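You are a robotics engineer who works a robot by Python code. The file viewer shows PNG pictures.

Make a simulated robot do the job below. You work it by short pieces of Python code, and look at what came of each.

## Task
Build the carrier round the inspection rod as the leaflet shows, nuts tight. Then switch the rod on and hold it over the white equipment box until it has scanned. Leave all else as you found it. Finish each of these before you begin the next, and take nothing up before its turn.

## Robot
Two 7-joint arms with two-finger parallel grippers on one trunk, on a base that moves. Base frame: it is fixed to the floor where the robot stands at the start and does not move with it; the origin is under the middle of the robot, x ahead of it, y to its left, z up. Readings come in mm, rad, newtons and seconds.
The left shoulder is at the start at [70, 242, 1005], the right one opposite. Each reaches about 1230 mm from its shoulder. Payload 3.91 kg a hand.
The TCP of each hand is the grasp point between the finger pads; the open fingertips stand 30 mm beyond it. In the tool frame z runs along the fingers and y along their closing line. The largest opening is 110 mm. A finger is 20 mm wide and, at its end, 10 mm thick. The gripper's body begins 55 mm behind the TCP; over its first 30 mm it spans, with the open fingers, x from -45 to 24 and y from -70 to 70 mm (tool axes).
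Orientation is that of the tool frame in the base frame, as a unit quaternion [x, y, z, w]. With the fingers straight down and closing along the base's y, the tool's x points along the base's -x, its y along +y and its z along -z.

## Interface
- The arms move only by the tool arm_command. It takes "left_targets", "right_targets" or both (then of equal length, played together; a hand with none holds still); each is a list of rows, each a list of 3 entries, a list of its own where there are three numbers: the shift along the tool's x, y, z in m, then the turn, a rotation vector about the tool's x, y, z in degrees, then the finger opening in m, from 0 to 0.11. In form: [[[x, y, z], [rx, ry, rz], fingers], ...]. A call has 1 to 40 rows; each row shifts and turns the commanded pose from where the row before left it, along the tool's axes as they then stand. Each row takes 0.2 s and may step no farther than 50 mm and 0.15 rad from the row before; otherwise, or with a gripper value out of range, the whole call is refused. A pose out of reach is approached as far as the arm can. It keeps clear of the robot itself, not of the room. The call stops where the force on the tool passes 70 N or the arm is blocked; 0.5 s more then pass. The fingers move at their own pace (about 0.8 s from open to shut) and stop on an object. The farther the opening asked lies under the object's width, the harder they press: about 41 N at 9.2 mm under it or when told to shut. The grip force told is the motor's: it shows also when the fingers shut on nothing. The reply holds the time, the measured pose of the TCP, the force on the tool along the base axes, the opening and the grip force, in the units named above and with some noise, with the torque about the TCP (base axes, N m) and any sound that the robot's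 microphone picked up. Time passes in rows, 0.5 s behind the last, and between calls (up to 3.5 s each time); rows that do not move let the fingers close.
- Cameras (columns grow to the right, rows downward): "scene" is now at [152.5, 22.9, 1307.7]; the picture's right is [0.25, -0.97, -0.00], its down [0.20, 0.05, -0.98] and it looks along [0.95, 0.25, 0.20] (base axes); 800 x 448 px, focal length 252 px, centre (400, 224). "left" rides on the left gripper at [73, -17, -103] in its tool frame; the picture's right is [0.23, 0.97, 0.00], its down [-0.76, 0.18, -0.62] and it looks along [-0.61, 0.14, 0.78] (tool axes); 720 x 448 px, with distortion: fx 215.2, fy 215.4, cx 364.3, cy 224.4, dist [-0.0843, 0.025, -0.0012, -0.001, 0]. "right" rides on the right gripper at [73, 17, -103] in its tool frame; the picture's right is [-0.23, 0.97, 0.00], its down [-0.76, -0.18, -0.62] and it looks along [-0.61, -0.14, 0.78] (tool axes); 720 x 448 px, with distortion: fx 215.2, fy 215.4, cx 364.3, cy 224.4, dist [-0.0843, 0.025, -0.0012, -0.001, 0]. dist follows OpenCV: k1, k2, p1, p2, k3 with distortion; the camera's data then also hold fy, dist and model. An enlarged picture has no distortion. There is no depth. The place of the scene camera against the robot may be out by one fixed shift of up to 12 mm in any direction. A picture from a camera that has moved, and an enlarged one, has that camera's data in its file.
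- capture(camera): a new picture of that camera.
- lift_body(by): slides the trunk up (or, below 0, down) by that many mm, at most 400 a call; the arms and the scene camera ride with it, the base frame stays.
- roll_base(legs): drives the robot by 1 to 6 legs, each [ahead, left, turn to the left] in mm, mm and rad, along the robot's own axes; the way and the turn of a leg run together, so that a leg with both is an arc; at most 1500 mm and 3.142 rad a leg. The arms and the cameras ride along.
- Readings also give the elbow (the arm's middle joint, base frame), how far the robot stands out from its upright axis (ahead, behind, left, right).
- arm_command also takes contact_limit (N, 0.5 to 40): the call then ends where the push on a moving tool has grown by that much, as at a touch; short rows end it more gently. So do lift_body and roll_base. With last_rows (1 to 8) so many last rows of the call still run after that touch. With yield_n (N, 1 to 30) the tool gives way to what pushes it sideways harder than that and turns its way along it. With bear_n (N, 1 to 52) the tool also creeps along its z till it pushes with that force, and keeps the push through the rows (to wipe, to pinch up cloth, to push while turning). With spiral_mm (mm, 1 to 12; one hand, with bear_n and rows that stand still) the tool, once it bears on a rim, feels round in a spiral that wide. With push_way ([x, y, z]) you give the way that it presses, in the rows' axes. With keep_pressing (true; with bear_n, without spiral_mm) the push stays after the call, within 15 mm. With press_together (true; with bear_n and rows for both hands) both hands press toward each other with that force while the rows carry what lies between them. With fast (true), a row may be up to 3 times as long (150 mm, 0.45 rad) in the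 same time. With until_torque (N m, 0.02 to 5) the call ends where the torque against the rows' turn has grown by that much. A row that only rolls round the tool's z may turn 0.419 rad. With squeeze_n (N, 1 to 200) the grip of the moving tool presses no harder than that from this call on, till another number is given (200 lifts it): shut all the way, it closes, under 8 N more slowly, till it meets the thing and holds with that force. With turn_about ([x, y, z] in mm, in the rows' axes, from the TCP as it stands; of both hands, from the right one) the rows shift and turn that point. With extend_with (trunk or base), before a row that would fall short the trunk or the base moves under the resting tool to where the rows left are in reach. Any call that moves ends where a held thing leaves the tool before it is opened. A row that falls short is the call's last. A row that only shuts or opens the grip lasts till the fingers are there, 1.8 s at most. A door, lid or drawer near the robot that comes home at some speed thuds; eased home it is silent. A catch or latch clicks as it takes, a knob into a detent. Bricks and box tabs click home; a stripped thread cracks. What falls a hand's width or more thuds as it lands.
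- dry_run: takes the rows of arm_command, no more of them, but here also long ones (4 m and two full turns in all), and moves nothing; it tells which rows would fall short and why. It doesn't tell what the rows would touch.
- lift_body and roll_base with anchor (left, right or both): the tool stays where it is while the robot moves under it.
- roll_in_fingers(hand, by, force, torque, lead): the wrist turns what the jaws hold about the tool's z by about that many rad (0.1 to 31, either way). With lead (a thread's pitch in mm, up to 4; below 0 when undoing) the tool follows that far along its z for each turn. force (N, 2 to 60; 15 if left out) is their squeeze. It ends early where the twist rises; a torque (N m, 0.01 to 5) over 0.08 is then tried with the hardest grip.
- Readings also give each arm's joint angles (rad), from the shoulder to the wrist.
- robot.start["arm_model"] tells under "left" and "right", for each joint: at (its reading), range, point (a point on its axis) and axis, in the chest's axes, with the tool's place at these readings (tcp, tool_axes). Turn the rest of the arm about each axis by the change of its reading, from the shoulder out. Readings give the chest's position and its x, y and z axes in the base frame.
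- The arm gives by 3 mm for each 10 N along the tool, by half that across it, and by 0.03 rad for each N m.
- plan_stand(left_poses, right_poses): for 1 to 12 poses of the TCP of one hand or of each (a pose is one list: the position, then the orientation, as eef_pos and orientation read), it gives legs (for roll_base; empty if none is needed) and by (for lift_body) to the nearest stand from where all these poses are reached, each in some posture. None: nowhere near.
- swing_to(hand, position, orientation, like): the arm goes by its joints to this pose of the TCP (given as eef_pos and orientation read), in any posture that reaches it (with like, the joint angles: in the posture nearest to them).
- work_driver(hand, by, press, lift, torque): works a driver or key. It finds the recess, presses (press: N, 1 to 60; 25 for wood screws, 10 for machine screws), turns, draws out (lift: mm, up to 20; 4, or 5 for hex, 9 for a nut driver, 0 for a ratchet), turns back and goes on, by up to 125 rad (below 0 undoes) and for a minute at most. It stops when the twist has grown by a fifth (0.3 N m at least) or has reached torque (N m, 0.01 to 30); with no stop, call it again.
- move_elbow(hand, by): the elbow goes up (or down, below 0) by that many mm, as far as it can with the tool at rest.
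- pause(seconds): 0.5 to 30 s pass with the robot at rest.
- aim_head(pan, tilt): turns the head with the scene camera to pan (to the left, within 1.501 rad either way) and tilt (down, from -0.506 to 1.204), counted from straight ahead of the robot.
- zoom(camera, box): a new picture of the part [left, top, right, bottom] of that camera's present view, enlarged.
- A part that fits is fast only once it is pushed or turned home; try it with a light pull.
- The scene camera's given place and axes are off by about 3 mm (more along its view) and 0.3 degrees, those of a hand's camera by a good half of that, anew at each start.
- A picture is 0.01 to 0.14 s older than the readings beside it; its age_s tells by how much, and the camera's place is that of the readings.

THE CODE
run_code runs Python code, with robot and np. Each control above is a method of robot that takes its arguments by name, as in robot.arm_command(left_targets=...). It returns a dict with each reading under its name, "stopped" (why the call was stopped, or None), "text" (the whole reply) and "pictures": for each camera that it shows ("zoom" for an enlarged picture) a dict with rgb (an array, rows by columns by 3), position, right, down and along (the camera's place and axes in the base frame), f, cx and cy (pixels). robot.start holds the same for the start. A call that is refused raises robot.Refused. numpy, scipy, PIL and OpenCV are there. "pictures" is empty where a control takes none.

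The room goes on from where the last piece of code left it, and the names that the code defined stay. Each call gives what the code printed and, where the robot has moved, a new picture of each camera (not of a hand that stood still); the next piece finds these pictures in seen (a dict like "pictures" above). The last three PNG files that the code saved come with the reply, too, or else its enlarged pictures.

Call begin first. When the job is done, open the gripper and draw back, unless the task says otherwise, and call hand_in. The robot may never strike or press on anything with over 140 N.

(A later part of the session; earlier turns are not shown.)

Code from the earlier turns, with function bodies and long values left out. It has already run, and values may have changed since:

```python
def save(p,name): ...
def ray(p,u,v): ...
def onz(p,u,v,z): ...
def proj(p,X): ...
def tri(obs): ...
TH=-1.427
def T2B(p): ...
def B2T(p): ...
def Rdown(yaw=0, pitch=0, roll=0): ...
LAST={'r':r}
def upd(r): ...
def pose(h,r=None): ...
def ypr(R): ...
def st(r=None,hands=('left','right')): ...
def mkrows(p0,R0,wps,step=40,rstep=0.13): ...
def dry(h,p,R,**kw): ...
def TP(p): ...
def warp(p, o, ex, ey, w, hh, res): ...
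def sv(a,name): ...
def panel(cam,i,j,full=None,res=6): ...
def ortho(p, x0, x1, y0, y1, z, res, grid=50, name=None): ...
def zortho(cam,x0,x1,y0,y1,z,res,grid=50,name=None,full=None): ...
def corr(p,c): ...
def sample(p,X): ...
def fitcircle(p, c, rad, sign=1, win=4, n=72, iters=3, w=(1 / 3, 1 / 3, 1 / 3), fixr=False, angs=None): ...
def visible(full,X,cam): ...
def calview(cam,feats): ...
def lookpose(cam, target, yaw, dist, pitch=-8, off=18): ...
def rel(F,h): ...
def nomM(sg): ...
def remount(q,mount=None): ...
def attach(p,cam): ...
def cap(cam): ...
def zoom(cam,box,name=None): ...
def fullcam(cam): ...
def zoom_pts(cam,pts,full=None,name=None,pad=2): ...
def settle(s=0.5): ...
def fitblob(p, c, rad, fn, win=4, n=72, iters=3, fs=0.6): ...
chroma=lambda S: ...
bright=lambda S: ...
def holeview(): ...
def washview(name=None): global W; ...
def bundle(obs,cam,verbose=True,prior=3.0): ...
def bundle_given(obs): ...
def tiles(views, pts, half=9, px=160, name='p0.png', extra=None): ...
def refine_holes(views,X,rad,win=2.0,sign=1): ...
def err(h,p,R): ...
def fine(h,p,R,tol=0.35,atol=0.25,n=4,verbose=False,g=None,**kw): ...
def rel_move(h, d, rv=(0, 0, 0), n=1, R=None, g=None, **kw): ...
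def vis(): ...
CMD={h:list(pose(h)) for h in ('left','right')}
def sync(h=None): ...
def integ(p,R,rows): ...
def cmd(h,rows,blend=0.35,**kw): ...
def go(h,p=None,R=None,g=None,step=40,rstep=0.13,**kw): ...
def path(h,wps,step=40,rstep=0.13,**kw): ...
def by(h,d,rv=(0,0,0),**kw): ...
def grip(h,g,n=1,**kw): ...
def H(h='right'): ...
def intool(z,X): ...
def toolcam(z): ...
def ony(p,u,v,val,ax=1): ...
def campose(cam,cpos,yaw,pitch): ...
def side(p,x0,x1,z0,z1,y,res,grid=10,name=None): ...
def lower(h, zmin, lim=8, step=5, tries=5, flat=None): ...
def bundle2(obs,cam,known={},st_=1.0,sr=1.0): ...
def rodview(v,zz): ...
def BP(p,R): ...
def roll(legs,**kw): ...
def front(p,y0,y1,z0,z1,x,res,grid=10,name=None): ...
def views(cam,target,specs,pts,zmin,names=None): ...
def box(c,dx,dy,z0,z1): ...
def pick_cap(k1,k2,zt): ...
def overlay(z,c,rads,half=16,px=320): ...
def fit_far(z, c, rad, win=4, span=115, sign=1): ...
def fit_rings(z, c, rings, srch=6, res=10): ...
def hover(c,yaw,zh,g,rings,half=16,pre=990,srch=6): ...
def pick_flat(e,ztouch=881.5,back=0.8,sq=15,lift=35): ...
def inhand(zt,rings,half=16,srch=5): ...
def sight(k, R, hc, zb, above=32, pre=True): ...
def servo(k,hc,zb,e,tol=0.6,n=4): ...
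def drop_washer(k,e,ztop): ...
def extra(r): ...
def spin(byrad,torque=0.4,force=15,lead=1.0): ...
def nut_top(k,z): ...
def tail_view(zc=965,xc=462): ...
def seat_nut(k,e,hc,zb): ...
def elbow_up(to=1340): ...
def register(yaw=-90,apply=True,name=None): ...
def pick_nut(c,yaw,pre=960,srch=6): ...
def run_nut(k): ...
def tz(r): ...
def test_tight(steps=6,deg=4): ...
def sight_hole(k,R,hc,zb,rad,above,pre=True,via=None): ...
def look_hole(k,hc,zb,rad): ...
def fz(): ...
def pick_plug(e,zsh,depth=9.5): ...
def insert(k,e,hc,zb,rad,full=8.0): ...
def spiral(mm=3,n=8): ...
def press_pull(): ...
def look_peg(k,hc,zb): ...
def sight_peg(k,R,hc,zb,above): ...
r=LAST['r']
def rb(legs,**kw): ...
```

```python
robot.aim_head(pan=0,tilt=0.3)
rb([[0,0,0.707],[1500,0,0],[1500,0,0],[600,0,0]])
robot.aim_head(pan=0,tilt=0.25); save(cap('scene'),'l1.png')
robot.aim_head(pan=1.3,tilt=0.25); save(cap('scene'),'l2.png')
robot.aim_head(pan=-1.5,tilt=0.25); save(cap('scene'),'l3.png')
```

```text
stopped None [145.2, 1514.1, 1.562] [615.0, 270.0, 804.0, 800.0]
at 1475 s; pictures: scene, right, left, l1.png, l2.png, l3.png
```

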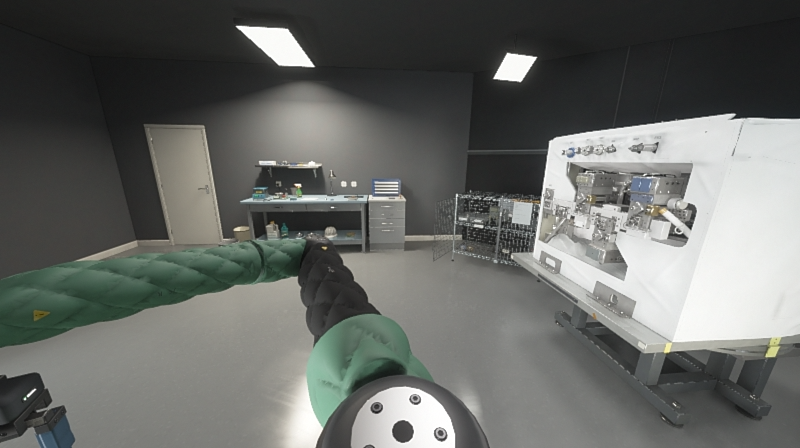

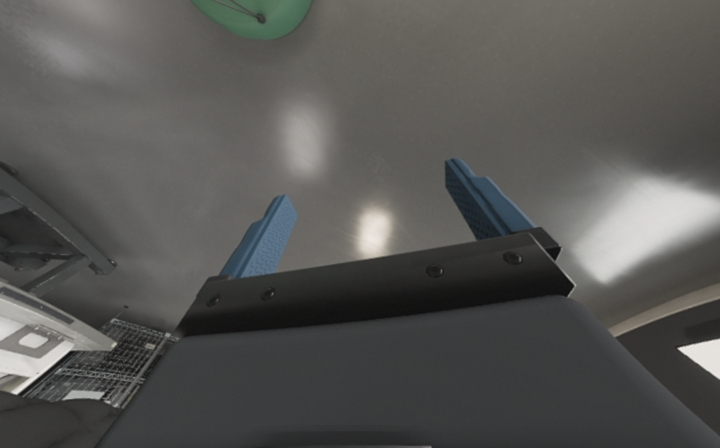

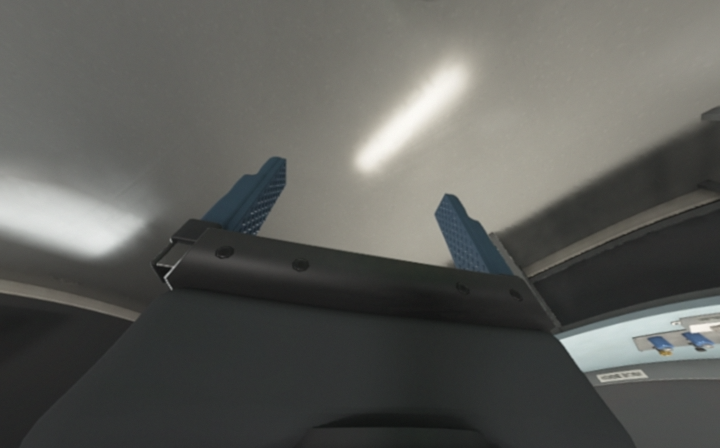

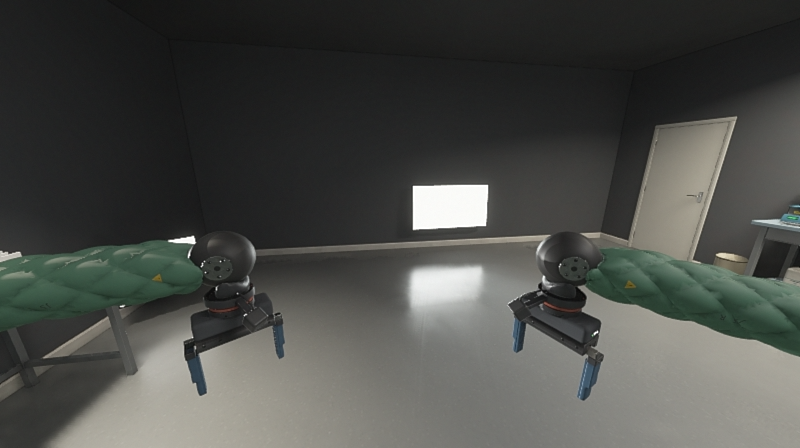

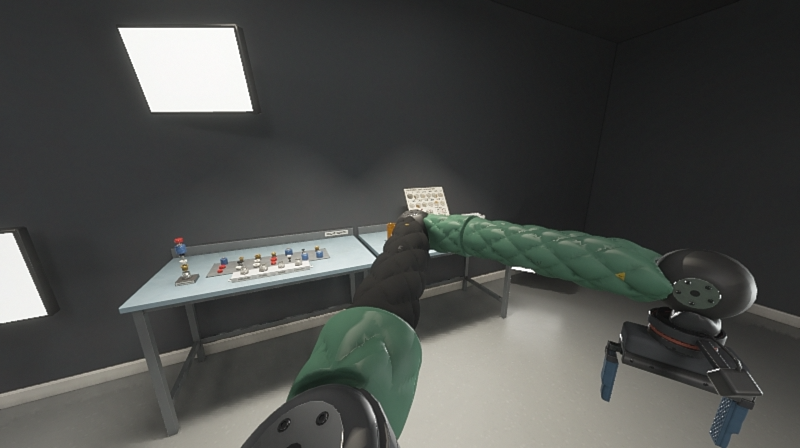

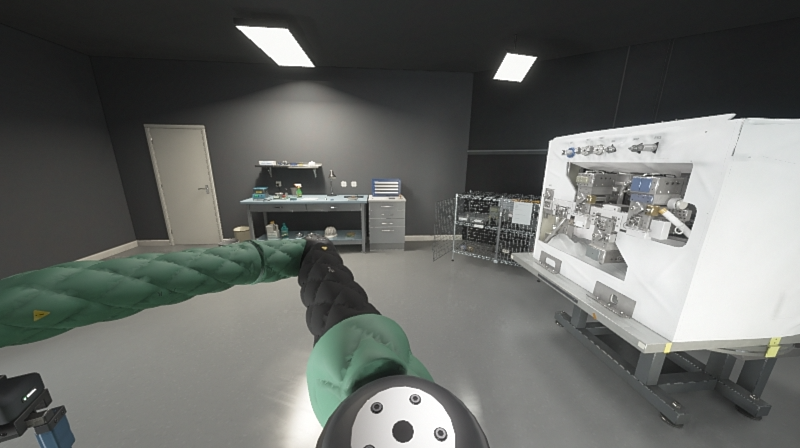

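```python
zoom('scene',[510,130,750,300],name='w1.png')
rb([[700,0,0]])
robot.aim_head(pan=1.45,tilt=0.45); p=cap('scene'); save(p,'l2.png')
zoom('scene',[280,90,560,250],name='w2.png')
```

```text
stopped None [148.4, 2215.0, 1.585] [614.0, 270.0, 804.0, 800.0]
at 1484 s; pictures: scene, right, left, w1.png, l2.png, w2.png
```

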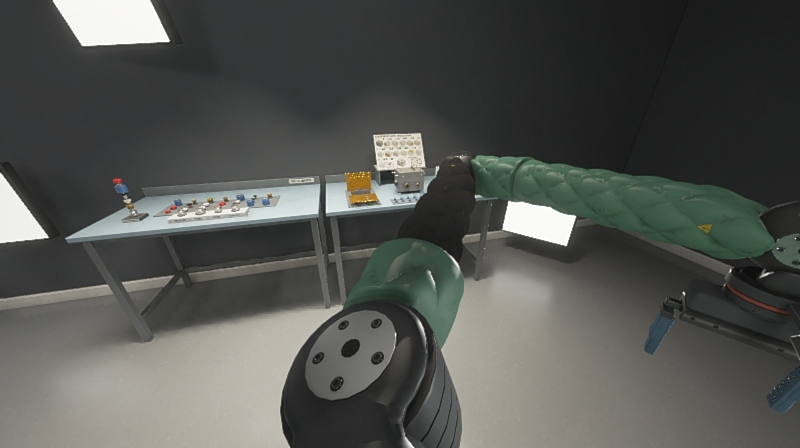

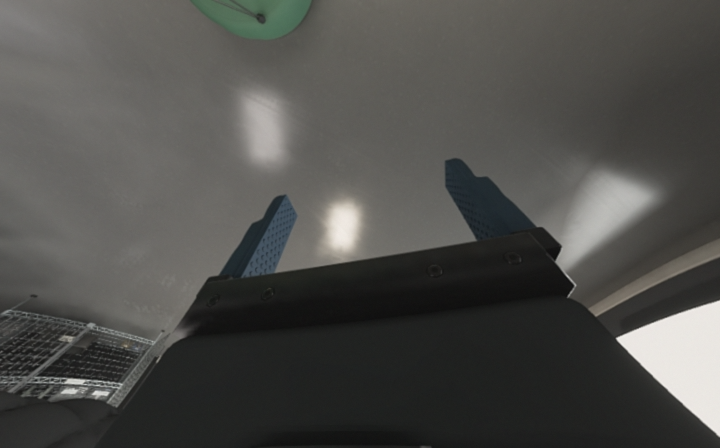

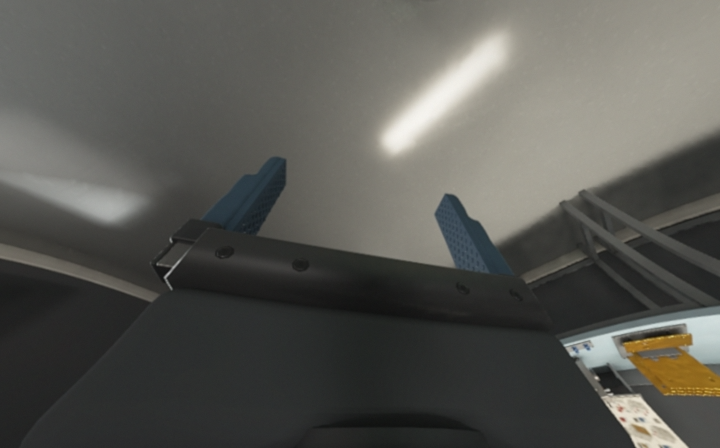

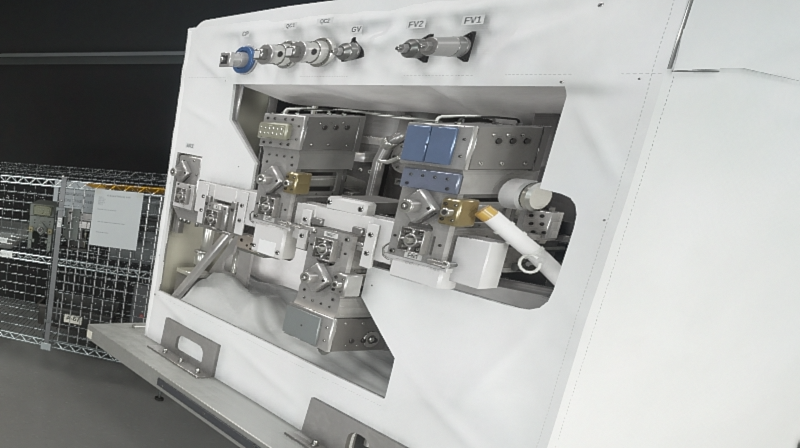

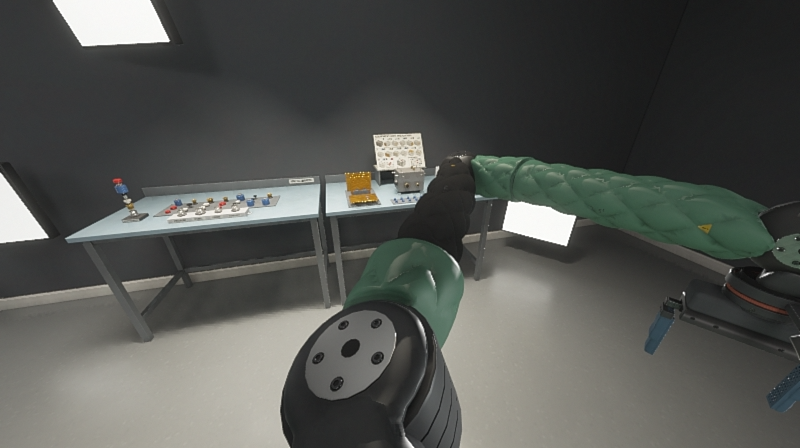

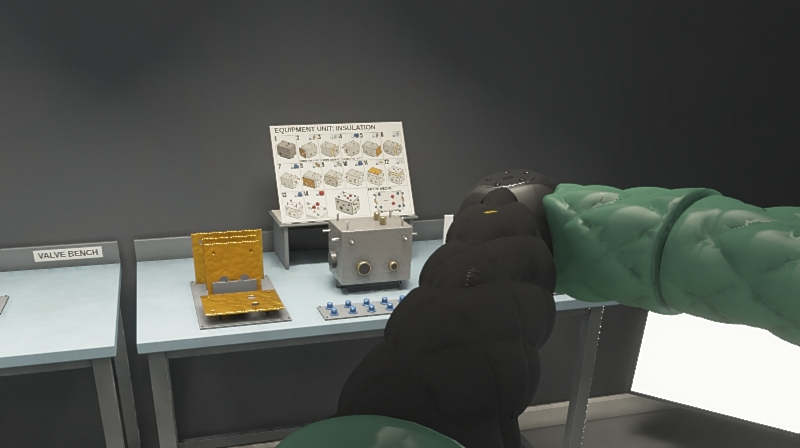

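```python
robot.aim_head(pan=0,tilt=0.2)
rb([[0,0,-1.585],[1500,0,0],[100,-400,0],[0,0,-1.5]])
robot.aim_head(pan=0,tilt=0.2); S1=cap('scene'); save(S1,'l1.png')
zoom('scene',[260,120,540,330],name='w2.png')
```

```text
stopped None [1782.0, 1857.0, -1.48] [614.0, 270.0, 804.0, 799.0]
at 1511 s; pictures: scene, right, left, l1.png, w2.png
```

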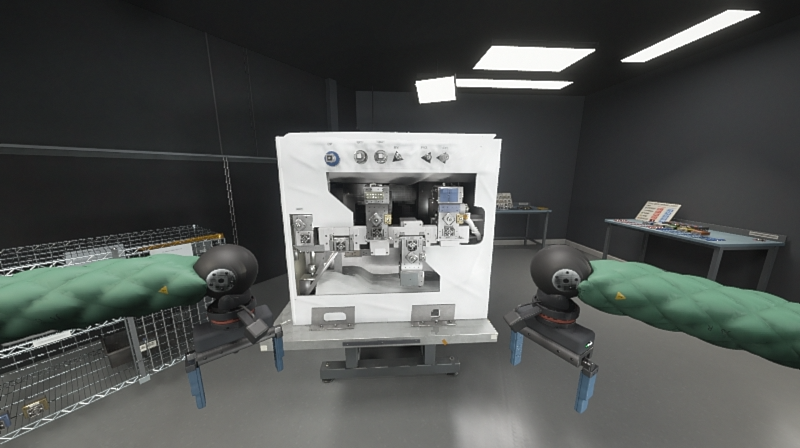

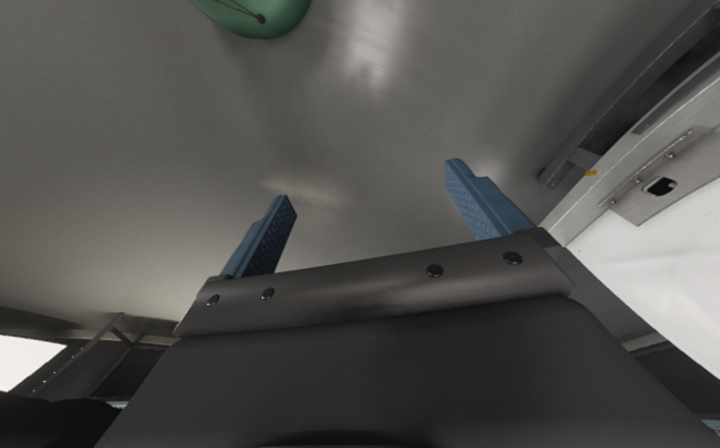

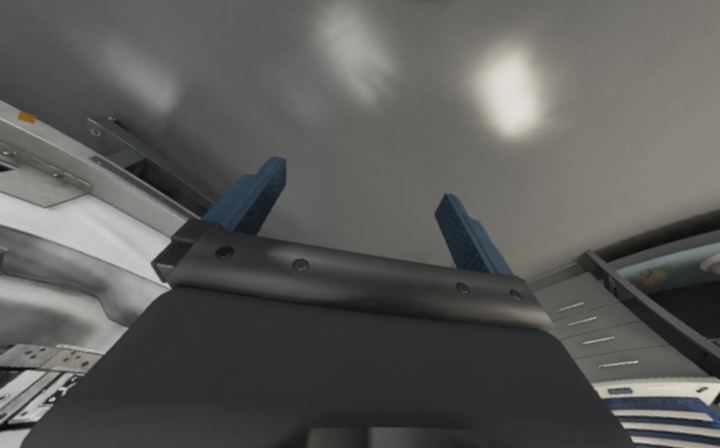

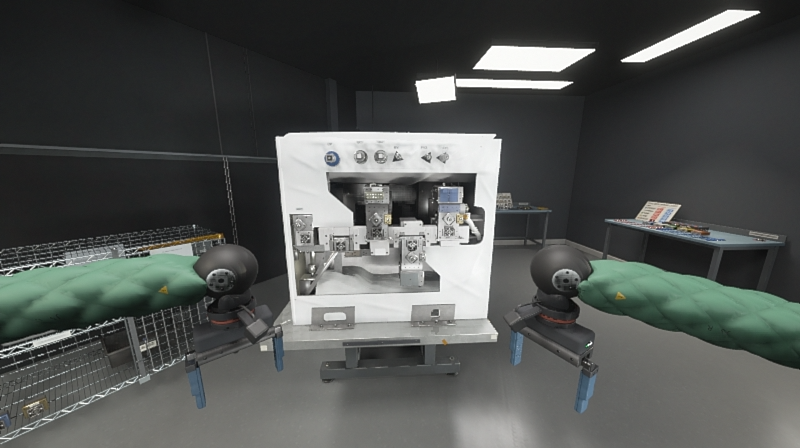

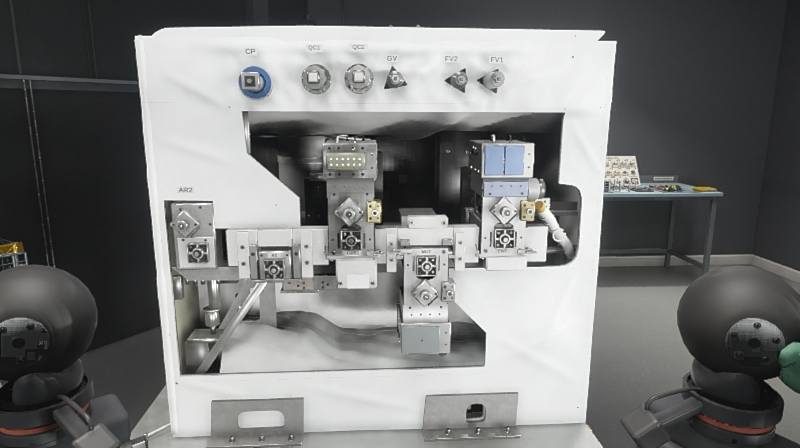

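```python
r=robot.lift_body(by=235); LAST['r']=r
robot.aim_head(pan=0,tilt=0.2); S2=cap('scene'); save(S2,'l1.png')
robot.aim_head(pan=1.0,tilt=0.45); S3=cap('scene'); save(S3,'l2.png')
robot.aim_head(pan=1.5,tilt=0.3); S4=cap('scene'); save(S4,'l3.png')
```

```text
at 1518 s; pictures: scene, right, left, l1.png, l2.png, l3.png
```

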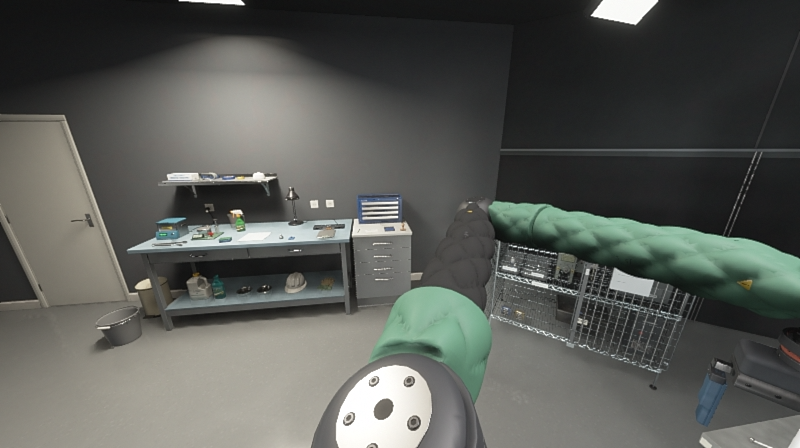

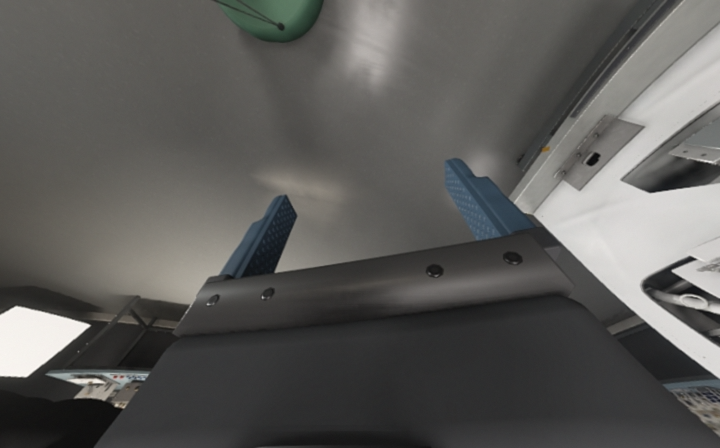

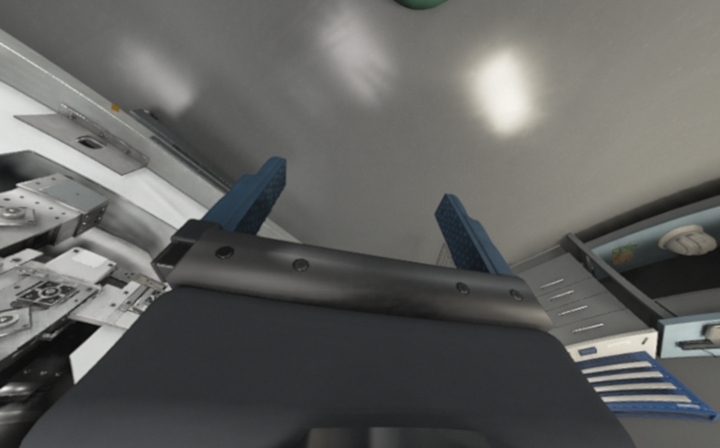

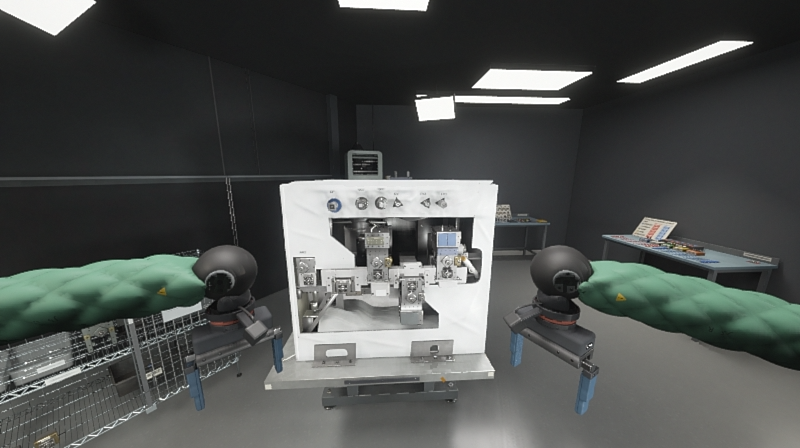

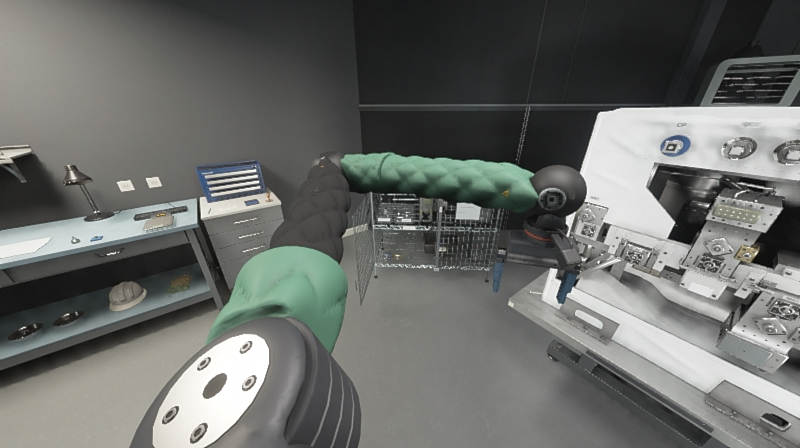

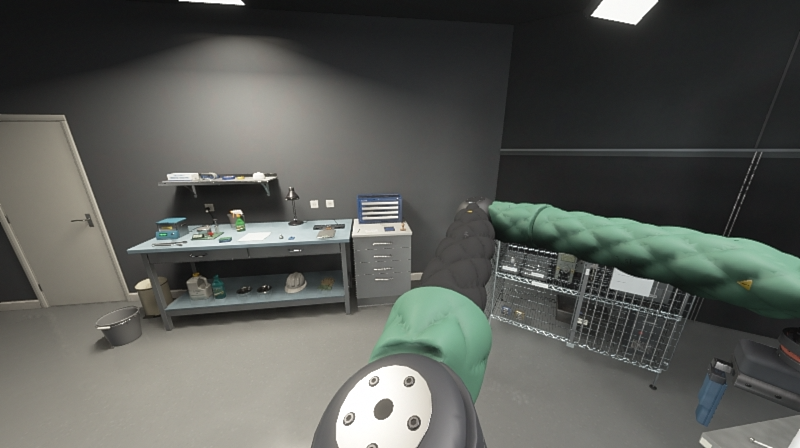

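```python
zoom('scene',[480,220,700,345],name='w1.png')
zoom('scene',[140,160,420,320],name='w2.png')
robot.aim_head(pan=0,tilt=0.0); S5=cap('scene')
zoom('scene',[270,170,510,305],name='w3.png')
print(S5['position'])
```

```text
[-4372.781   336.7    1775.2  ]
at 1520 s; pictures: scene, w1.png, w2.png, w3.png
```

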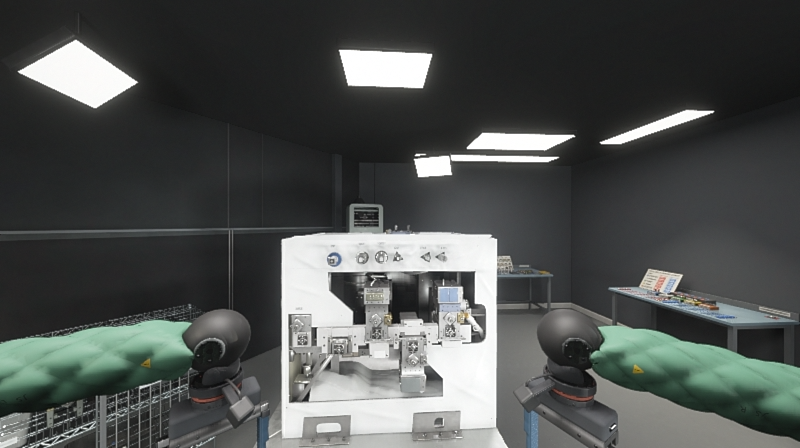

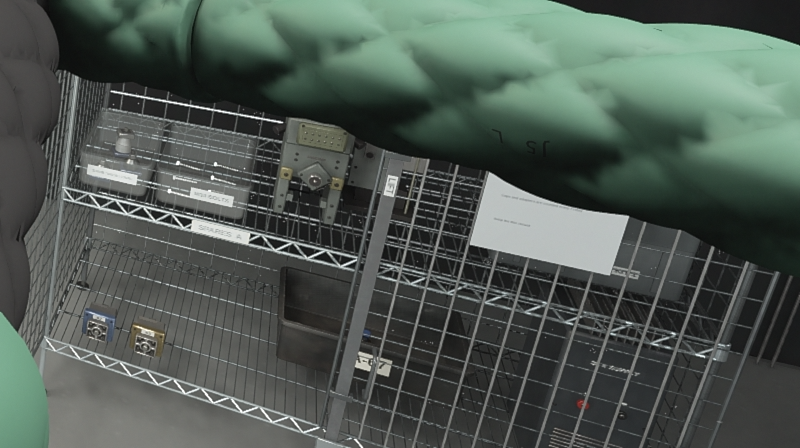

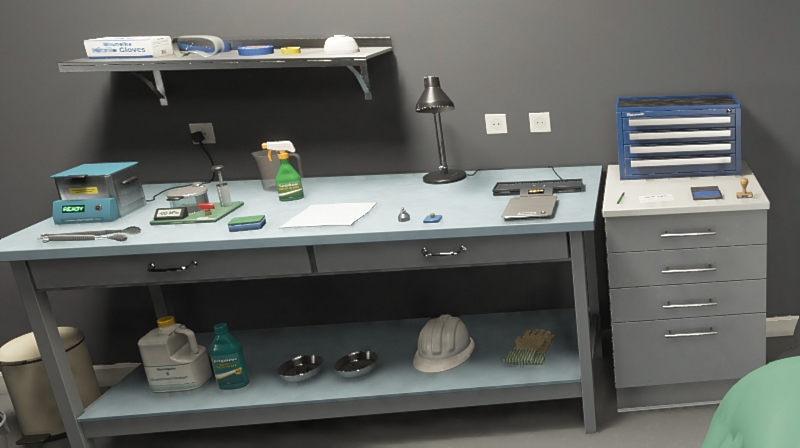

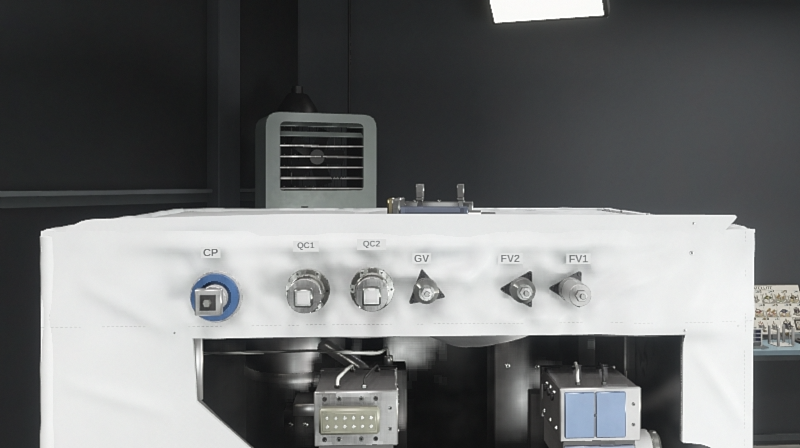

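```python
for n,o in dict(TL=[(S1,276,138),(S5,281.5,239)],TR=[(S1,502,138.5),(S5,496.5,239)],BL=[(S1,292.5,324),(S5,282,437)],CP=[(S1,331,158),(S5,332.5,260)],FV1=[(S1,444,158),(S5,443.5,258.5)],PL=[(S1,260,342),(S2,264,381)],PR=[(S1,497,334),(S2,494,373)]).items():
    X,e=tri(o); print(n,X,e,T2B(X))
st()
print(LAST['r']['robot x, y, heading'])
```

```text
TL [-2991.559   896.457  1684.995] [1.82, 1.82] [2548.51   408.147 1684.995]
TR [-3041.869  -261.174  1684.143] [2.54, 2.54] [1395.618  292.047 1684.143]
BL [-3049.122   877.47    664.268] [1.51, 1.51] [2521.47   462.395  664.268]
CP [-3076.191   607.972  1582.654] [2.7, 2.7] [2250.875  450.565 1582.654]
FV1 [-3067.685    39.135  1584.656] [1.72, 1.72] [1689.128  360.632 1584.656]
PL [-3174.817  1004.159   646.134] [1.93, 1.93] [2628.84   604.947  646.134]
PR [-3231.677  -235.378   685.536] [0.8, 0.8] [1393.948  483.593  685.536]
t 1513.9 stopped: None baseT [-4535.3   345.6] -0.051 trunk [-937.0, 3.0]
  left [-3976.4   592.8  1402.8] ypr [37.2  0.  -0.1] F [-0.5  0.4 -0.7] T [ 0.01 -0.03  0.  ] gap 110.2 g 0.1 q [ 1.87  1.16 -1.66  2.34 -1.36  1.62 -1.27]
  right [-4003.2    45.6  1403. ] ypr [-63.    0.3   0.3] F [-0.5 -0.1 -0.6] T [0.01 0.04 0.  ] gap 108.5 g 0.0 q [ 1.57  1.13 -1.32  2.33 -1.41  1.75 -0.88]
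[1782.1, 1857.0, -1.478]
at 1520 s; pictures: none, as the robot has not moved
```

```python
for j in robot.start['arm_model']['right']['joints'] if 'joints' in robot.start['arm_model']['right'] else robot.start['arm_model']['right'].items(): print(j)
sync()
print(CMD['right'][0], ypr(CMD['right'][1]))
rows=mkrows(*CMD['right'],[(np.array([-3950,100,1650.]),Rdown(-30,20),0.11),(np.array([-3900,150,2100.]),Rdown(0,40),0.11)],40,0.13)
print(len(rows))
d=robot.dry_run(right_targets=rows); print(d['text'][:900])
```

```text
('at', [2.66931, 0.86115, -1.88827, 1.68162, -0.80058, 2.01341, -2.25671])
('range', [[-1.15192, 2.96706], [-0.40143, 2.56563], [-2.56563, 2.56563], [0.03491, 2.51327], [-2.86234, 2.86234], [-2.00713, 2.00713], [-3.00197, 3.00197]])
('point', [[61.4, -155.0, 1.4], [61.4, -241.7, 1.5], [108.7, -364.7, 96.1], [241.4, -628.7, 335.7], [345.0, -542.4, 429.0], [537.0, -304.9, 577.3], [537.9, -305.0, 522.3]])
('axis', [[0.0, -1.0, 0.0008], [0.8944, -0.0004, -0.4473], [0.2914, -0.7581, 0.5834], [-0.7438, 0.2039, 0.6366], [0.5656, 0.6995, 0.4368], [-0.7735, 0.6336, -0.013], [0.0161, -0.0009, -0.9999]])
('slides', [False, False, False, False, False, False, False])
('tcp', [540.0, -305.1, 387.3])
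('tool_axes', [[-0.9999, 0.0003, -0.0161], [0.0003, 1.0, -0.0009], [0.0161, -0.0009, -0.9999]])
[-4003.177    45.631  1403.   ] [-62.964   0.323   0.258]
19
every row is in reach
at 1520 s; pictures: scene
```

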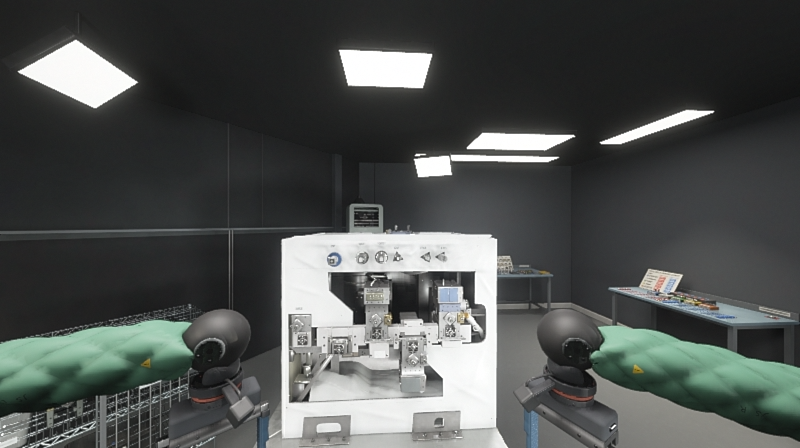

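```python
path('right',[([-3950,100,1650.],Rdown(-30,20)),([-3850,200,2100.],Rdown(0,50))])
settle(0.6); st()
p=cap('right'); 
import cv2
sv(np.ascontiguousarray(p['rgb'][::-1,::-1]),'top0.png')
zt=zoom_pts('right',box([-2550,300],600,650,1690,1750),name='top1.png')
sv(np.ascontiguousarray(zt['rgb'][::-1,::-1]),'top1.png')
```

```text
t 1525.5 stopped: None baseT [-4535.3   345.6] -0.051 trunk [-937.0, 3.0]
  left [-3975.1   595.5  1403.9] ypr [37.1  0.1 -0.2] F [ 0.9 -0.1  0.1] T [ 0.03 -0.02  0.01] gap 110.2 g 0.1 q [ 1.89  1.16 -1.68  2.34 -1.36  1.61 -1.26]
  right [-3849.7   199.7  2097.9] ypr [-0.4 50.   0.3] F [-0.3 -0.1 -0.5] T [ 0.03 -0.01  0.02] gap 108.5 g 0.1 q [ 2.51  0.48 -1.45  1.3  -1.53  1.7  -2.34]
at 1525 s; pictures: scene, right, top0.png, top1.png
```

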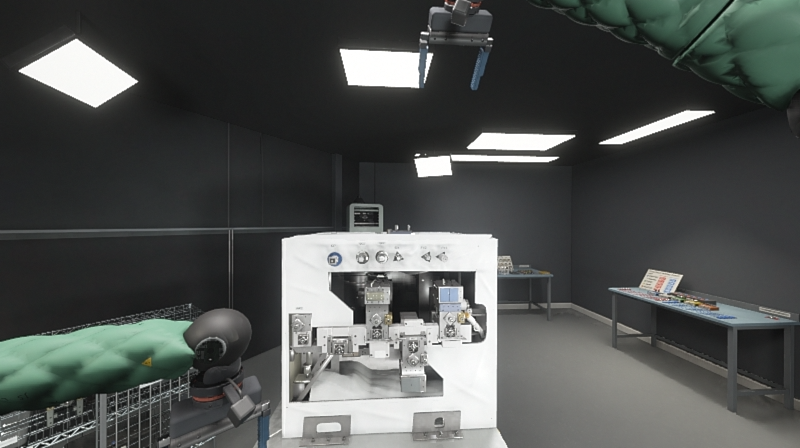

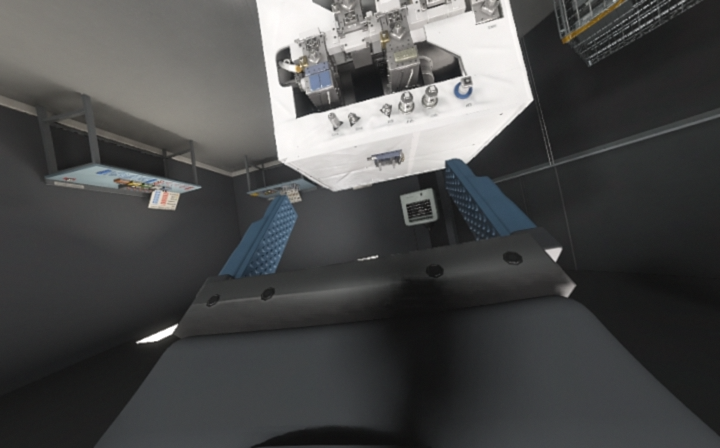

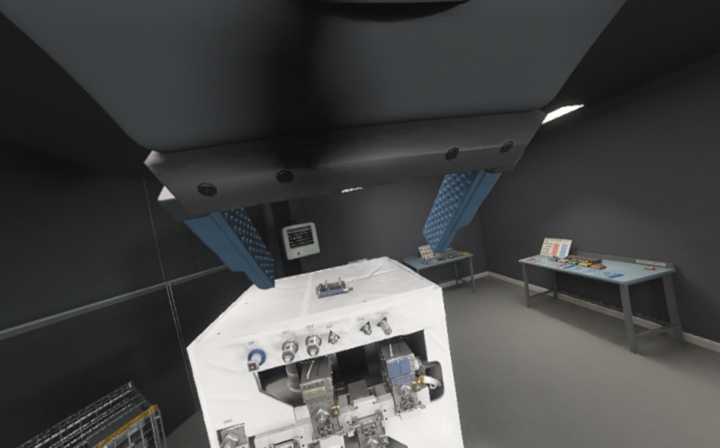

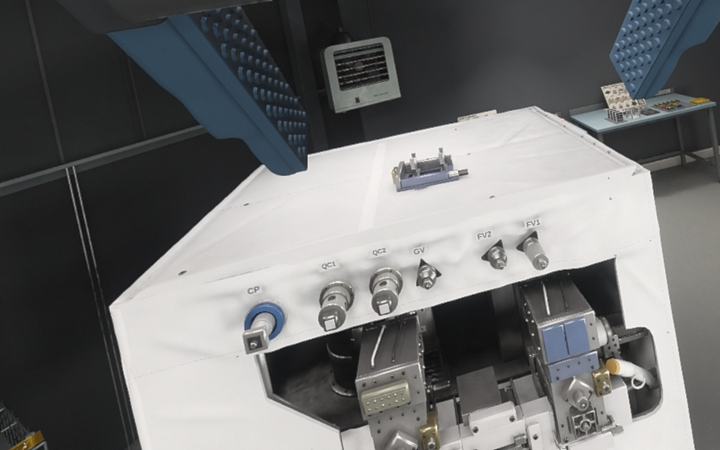

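```python
T1=zt
rb([[450,0,0]]); sync()
p0,R0=pose('right')
go('right',p0+np.array([50,100,150]),Rdown(0,40)); settle(0.6); st()
T2=zoom_pts('right',box([-2550,300],500,650,1690,1750))
sv(np.ascontiguousarray(T2['rgb'][::-1,::-1]),'top2.png')
Xf=onz(T1,719-428,449-175,1720); print(Xf)
T3=zoom_pts('right',box(Xf[:2],160,160,1690,1780))
sv(np.ascontiguousarray(T3['rgb'][::-1,::-1]),'top3.png')
```

```text
stopped None [1821.0, 1424.6, -1.483] [724.0, 270.0, 807.0, 544.0]
NOTE off by [ -5.5 -19.3 -24.9] [-0.1 -1.3 -0.1]
  > right hand out of reach, approached as far as the arm can: row 5 (row 5: the arm is stretched; short by 36.0 mm and 0.035 rad)
t 1532.8 stopped: None baseT [-4102.    322.1] -0.056 trunk [-938.0, 2.0]
  left [-3539.1   571.6  1402.7] ypr [37.1  0.1 -0.2] F [ 0.6 -0.4 -0.3] T [-0.02  0.   -0.02] gap 110.2 g 0.1 q [ 1.89  1.16 -1.67  2.34 -1.36  1.62 -1.26]
  right [-3371.8   259.9  2223.8] ypr [ 0.  41.3 -0.3] F [-0.3 -0.6 -0.6] T [-0.02 -0.02 -0.06] gap 108.5 g 0.1 q [ 2.6  -0.07 -1.48  0.27 -1.52  1.86 -2.82]
[-2791.08    225.312  1720.   ]
at 1533 s; pictures: scene, right, left, top2.png, top3.png
```

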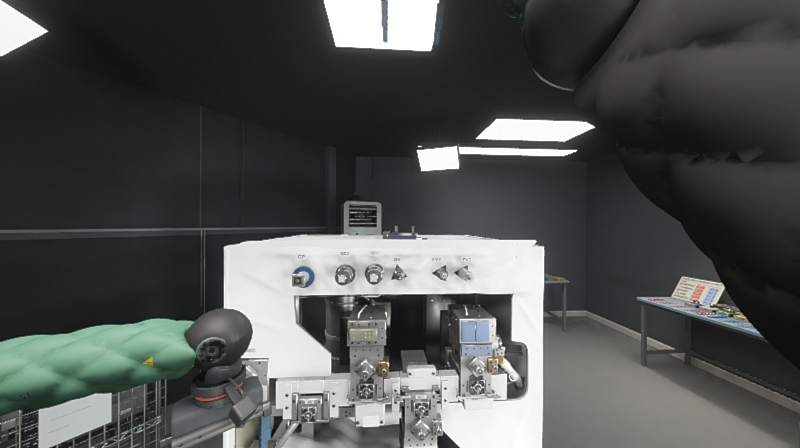

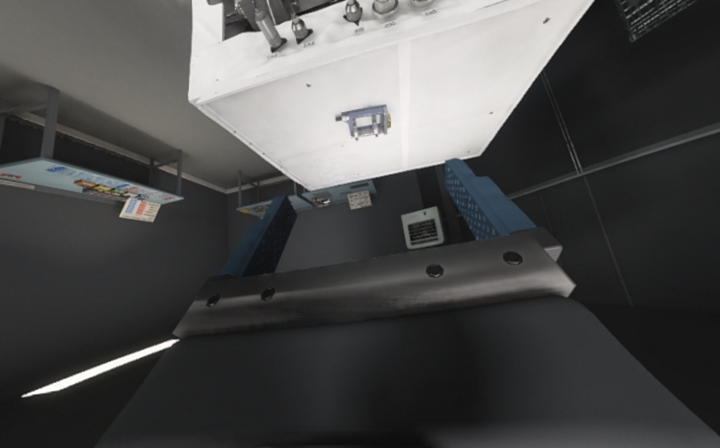

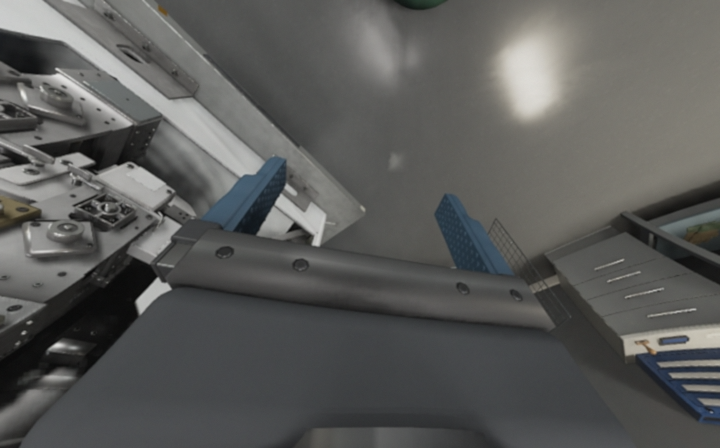

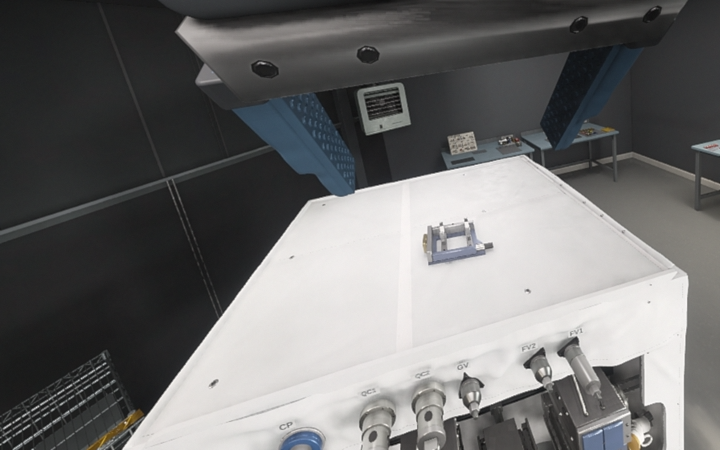

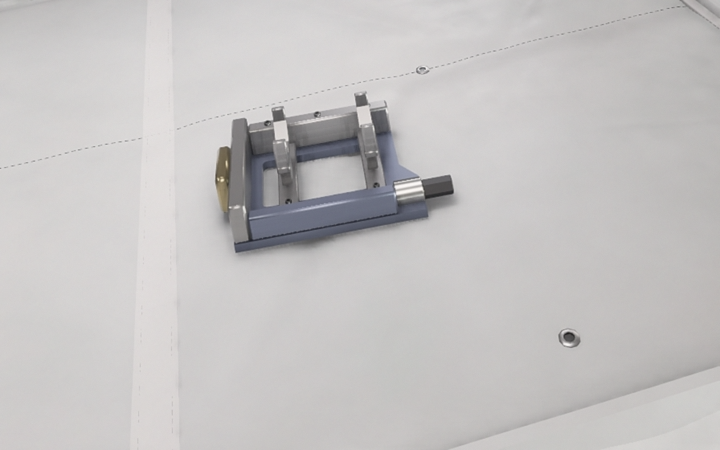

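```python
def rr(p,u,v): 
    h,w=p['rgb'].shape[:2]; return (p,w-1-u,h-1-v)
for n,o in dict(FR=[rr(T1,651,171),rr(T2,687,275)],BR=[rr(T1,535,107),rr(T2,524,155)],BL=[rr(T1,262,165),rr(T2,309,199)],g1=[rr(T1,183,272),rr(T2,214,384)],g2=[rr(T1,246,204),rr(T2,291,257)],pr1=[rr(T1,413,153),rr(T3,278,108)],pr2=[rr(T1,441,148),rr(T3,361,93)],hex=[rr(T1,468,172),rr(T3,452,185)]).items():
    X,e=tri(o); print(n,X,e,T2B(X))
for n,uv in dict(FR=(687,275),BR=(524,155),BL=(309,199),FL=(128,445)).items():
    X=onz(*rr(T2,*uv),1700); print(n,X,T2B(X))
sync()
path('right',[([-3480,150,2000.],Rdown(0,45)),([-3560,60,1650.],Rdown(-30,20)),([-3570,20,1403.],Rdown(-63))])
settle(0.5); st()
```

```text
FR [-3049.219  -275.588  1694.19 ] [3.16, 3.16] [1380.299  297.256 1694.19 ]
BR [-2181.645  -266.727  1701.832] [1.19, 1.19] [1513.393 -560.094 1701.832]
BL [-2162.283   856.06   1701.74 ] [0.08, 0.08] [2627.367 -418.359 1701.74 ]
g1 [-2975.946   763.875  1696.213] [0.89, 0.89] [2419.534  373.696 1696.213]
g2 [-2607.707   763.718  1698.129] [0.14, 0.14] [2472.148    9.235 1698.129]
pr1 [-2726.086   256.878  1770.215] [0.99, 0.99] [1953.575   53.761 1770.215]
pr2 [-2728.859   177.01   1767.178] [1.72, 1.72] [1874.135   45.06  1767.178]
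hex [-2805.095   119.293  1707.276] [1.52, 1.52] [1806.088  112.239 1707.276]
FR [-3055.102  -265.489  1700.   ] [1389.451  304.526 1700.   ]
BR [-2178.87   -266.879  1700.   ] [1513.64  -562.862 1700.   ]
BL [-2158.134   857.783  1700.   ] [2629.666 -422.218 1700.   ]
FL [-3043.907   850.557  1700.   ] [2495.583  453.377 1700.   ]
NOTE off by [ 5.7  1.4 -8. ] [ 0.5 -0.4  0. ]
t 1539.6 stopped: None baseT [-4102.    322.1] -0.056 trunk [-938.0, 2.0]
  left [-3539.2   569.   1403.8] ypr [37.1  0.1 -0.1] F [-0.6 -0.3  0. ] T [ 0.    0.   -0.01] gap 110.2 g 0.0 q [ 1.89  1.16 -1.67  2.33 -1.36  1.62 -1.27]
  right [-3564.8    21.7  1395.3] ypr [-63.   -0.3   0.6] F [-0.7  0.3  0.2] T [-0.02  0.01  0.  ] gap 108.5 g 0.0 q [ 1.97  1.14 -1.78  2.33 -1.36  1.55 -0.92]
at 1540 s; pictures: scene, right, left
```

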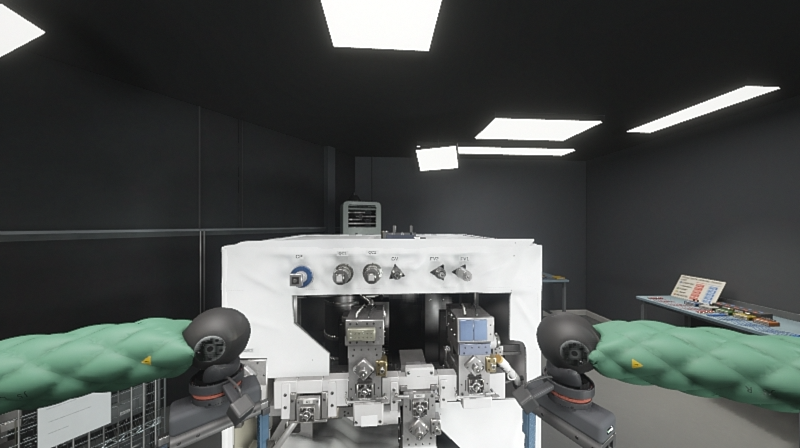

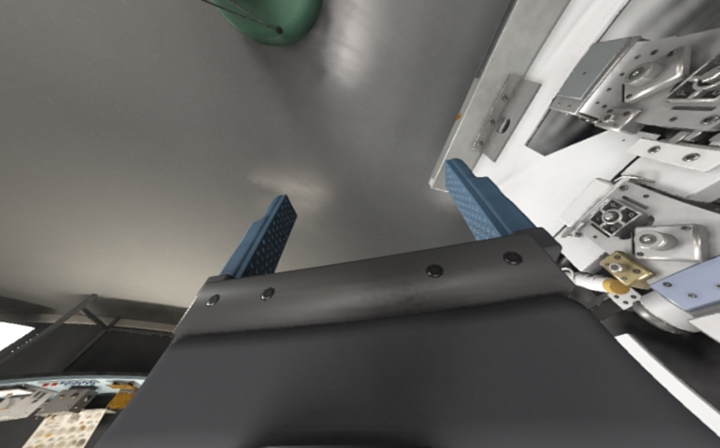

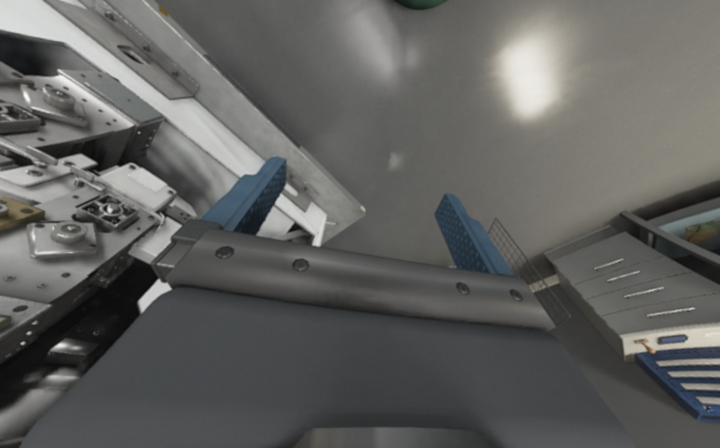

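```python
print(B2T(np.array([150,1500,0.])),B2T(np.array([150,-2100,0.])))
def baseT():
    x,y,h=LAST['r']['robot x, y, heading']; p=B2T(np.array([x,y,0.])); return p[0],p[1],(h-TH+np.pi)%(2*np.pi)-np.pi
def drive(x,y,hd=None,**kw):
    x0,y0,h0=baseT()
    d=np.array([x-x0,y-y0]); c,s=np.cos(h0),np.sin(h0)
    a,l=c*d[0]+s*d[1],-s*d[0]+c*d[1]
    n=int(np.ceil(np.hypot(a,l)/1450)) if np.hypot(a,l)>1 else 0
    legs=[[a/n,l/n,0]]*n if n else []
    if hd is not None:
        dh=(hd-h0+np.pi)%(2*np.pi)-np.pi
        if abs(dh)>0.002: legs.append([0,0,dh])
    r=rb([[float(v) for v in L] for L in legs],**kw); sync(); print('baseT',np.round(baseT(),3)); return r
robot.aim_head(pan=0,tilt=0.35)
drive(-4500,322,0)
r=robot.lift_body(by=-235); LAST['r']=r; sync()
drive(-4400,-1400,0)
save(cap('scene'),'l1.png')
```

```text
[-4415.853 -1320.835     0.   ] [ -853.008 -1836.719     0.   ]
stopped None [1761.6, 1810.1, -1.423] [619.0, 270.0, 804.0, 799.0]
baseT [-4491.808   318.57      0.004]
stopped None [121.0, 1466.9, -1.416] [618.0, 270.0, 805.0, 798.0]
baseT [-4387.25  -1354.279     0.011]
at 1558 s; pictures: scene, right, left, l1.png
```

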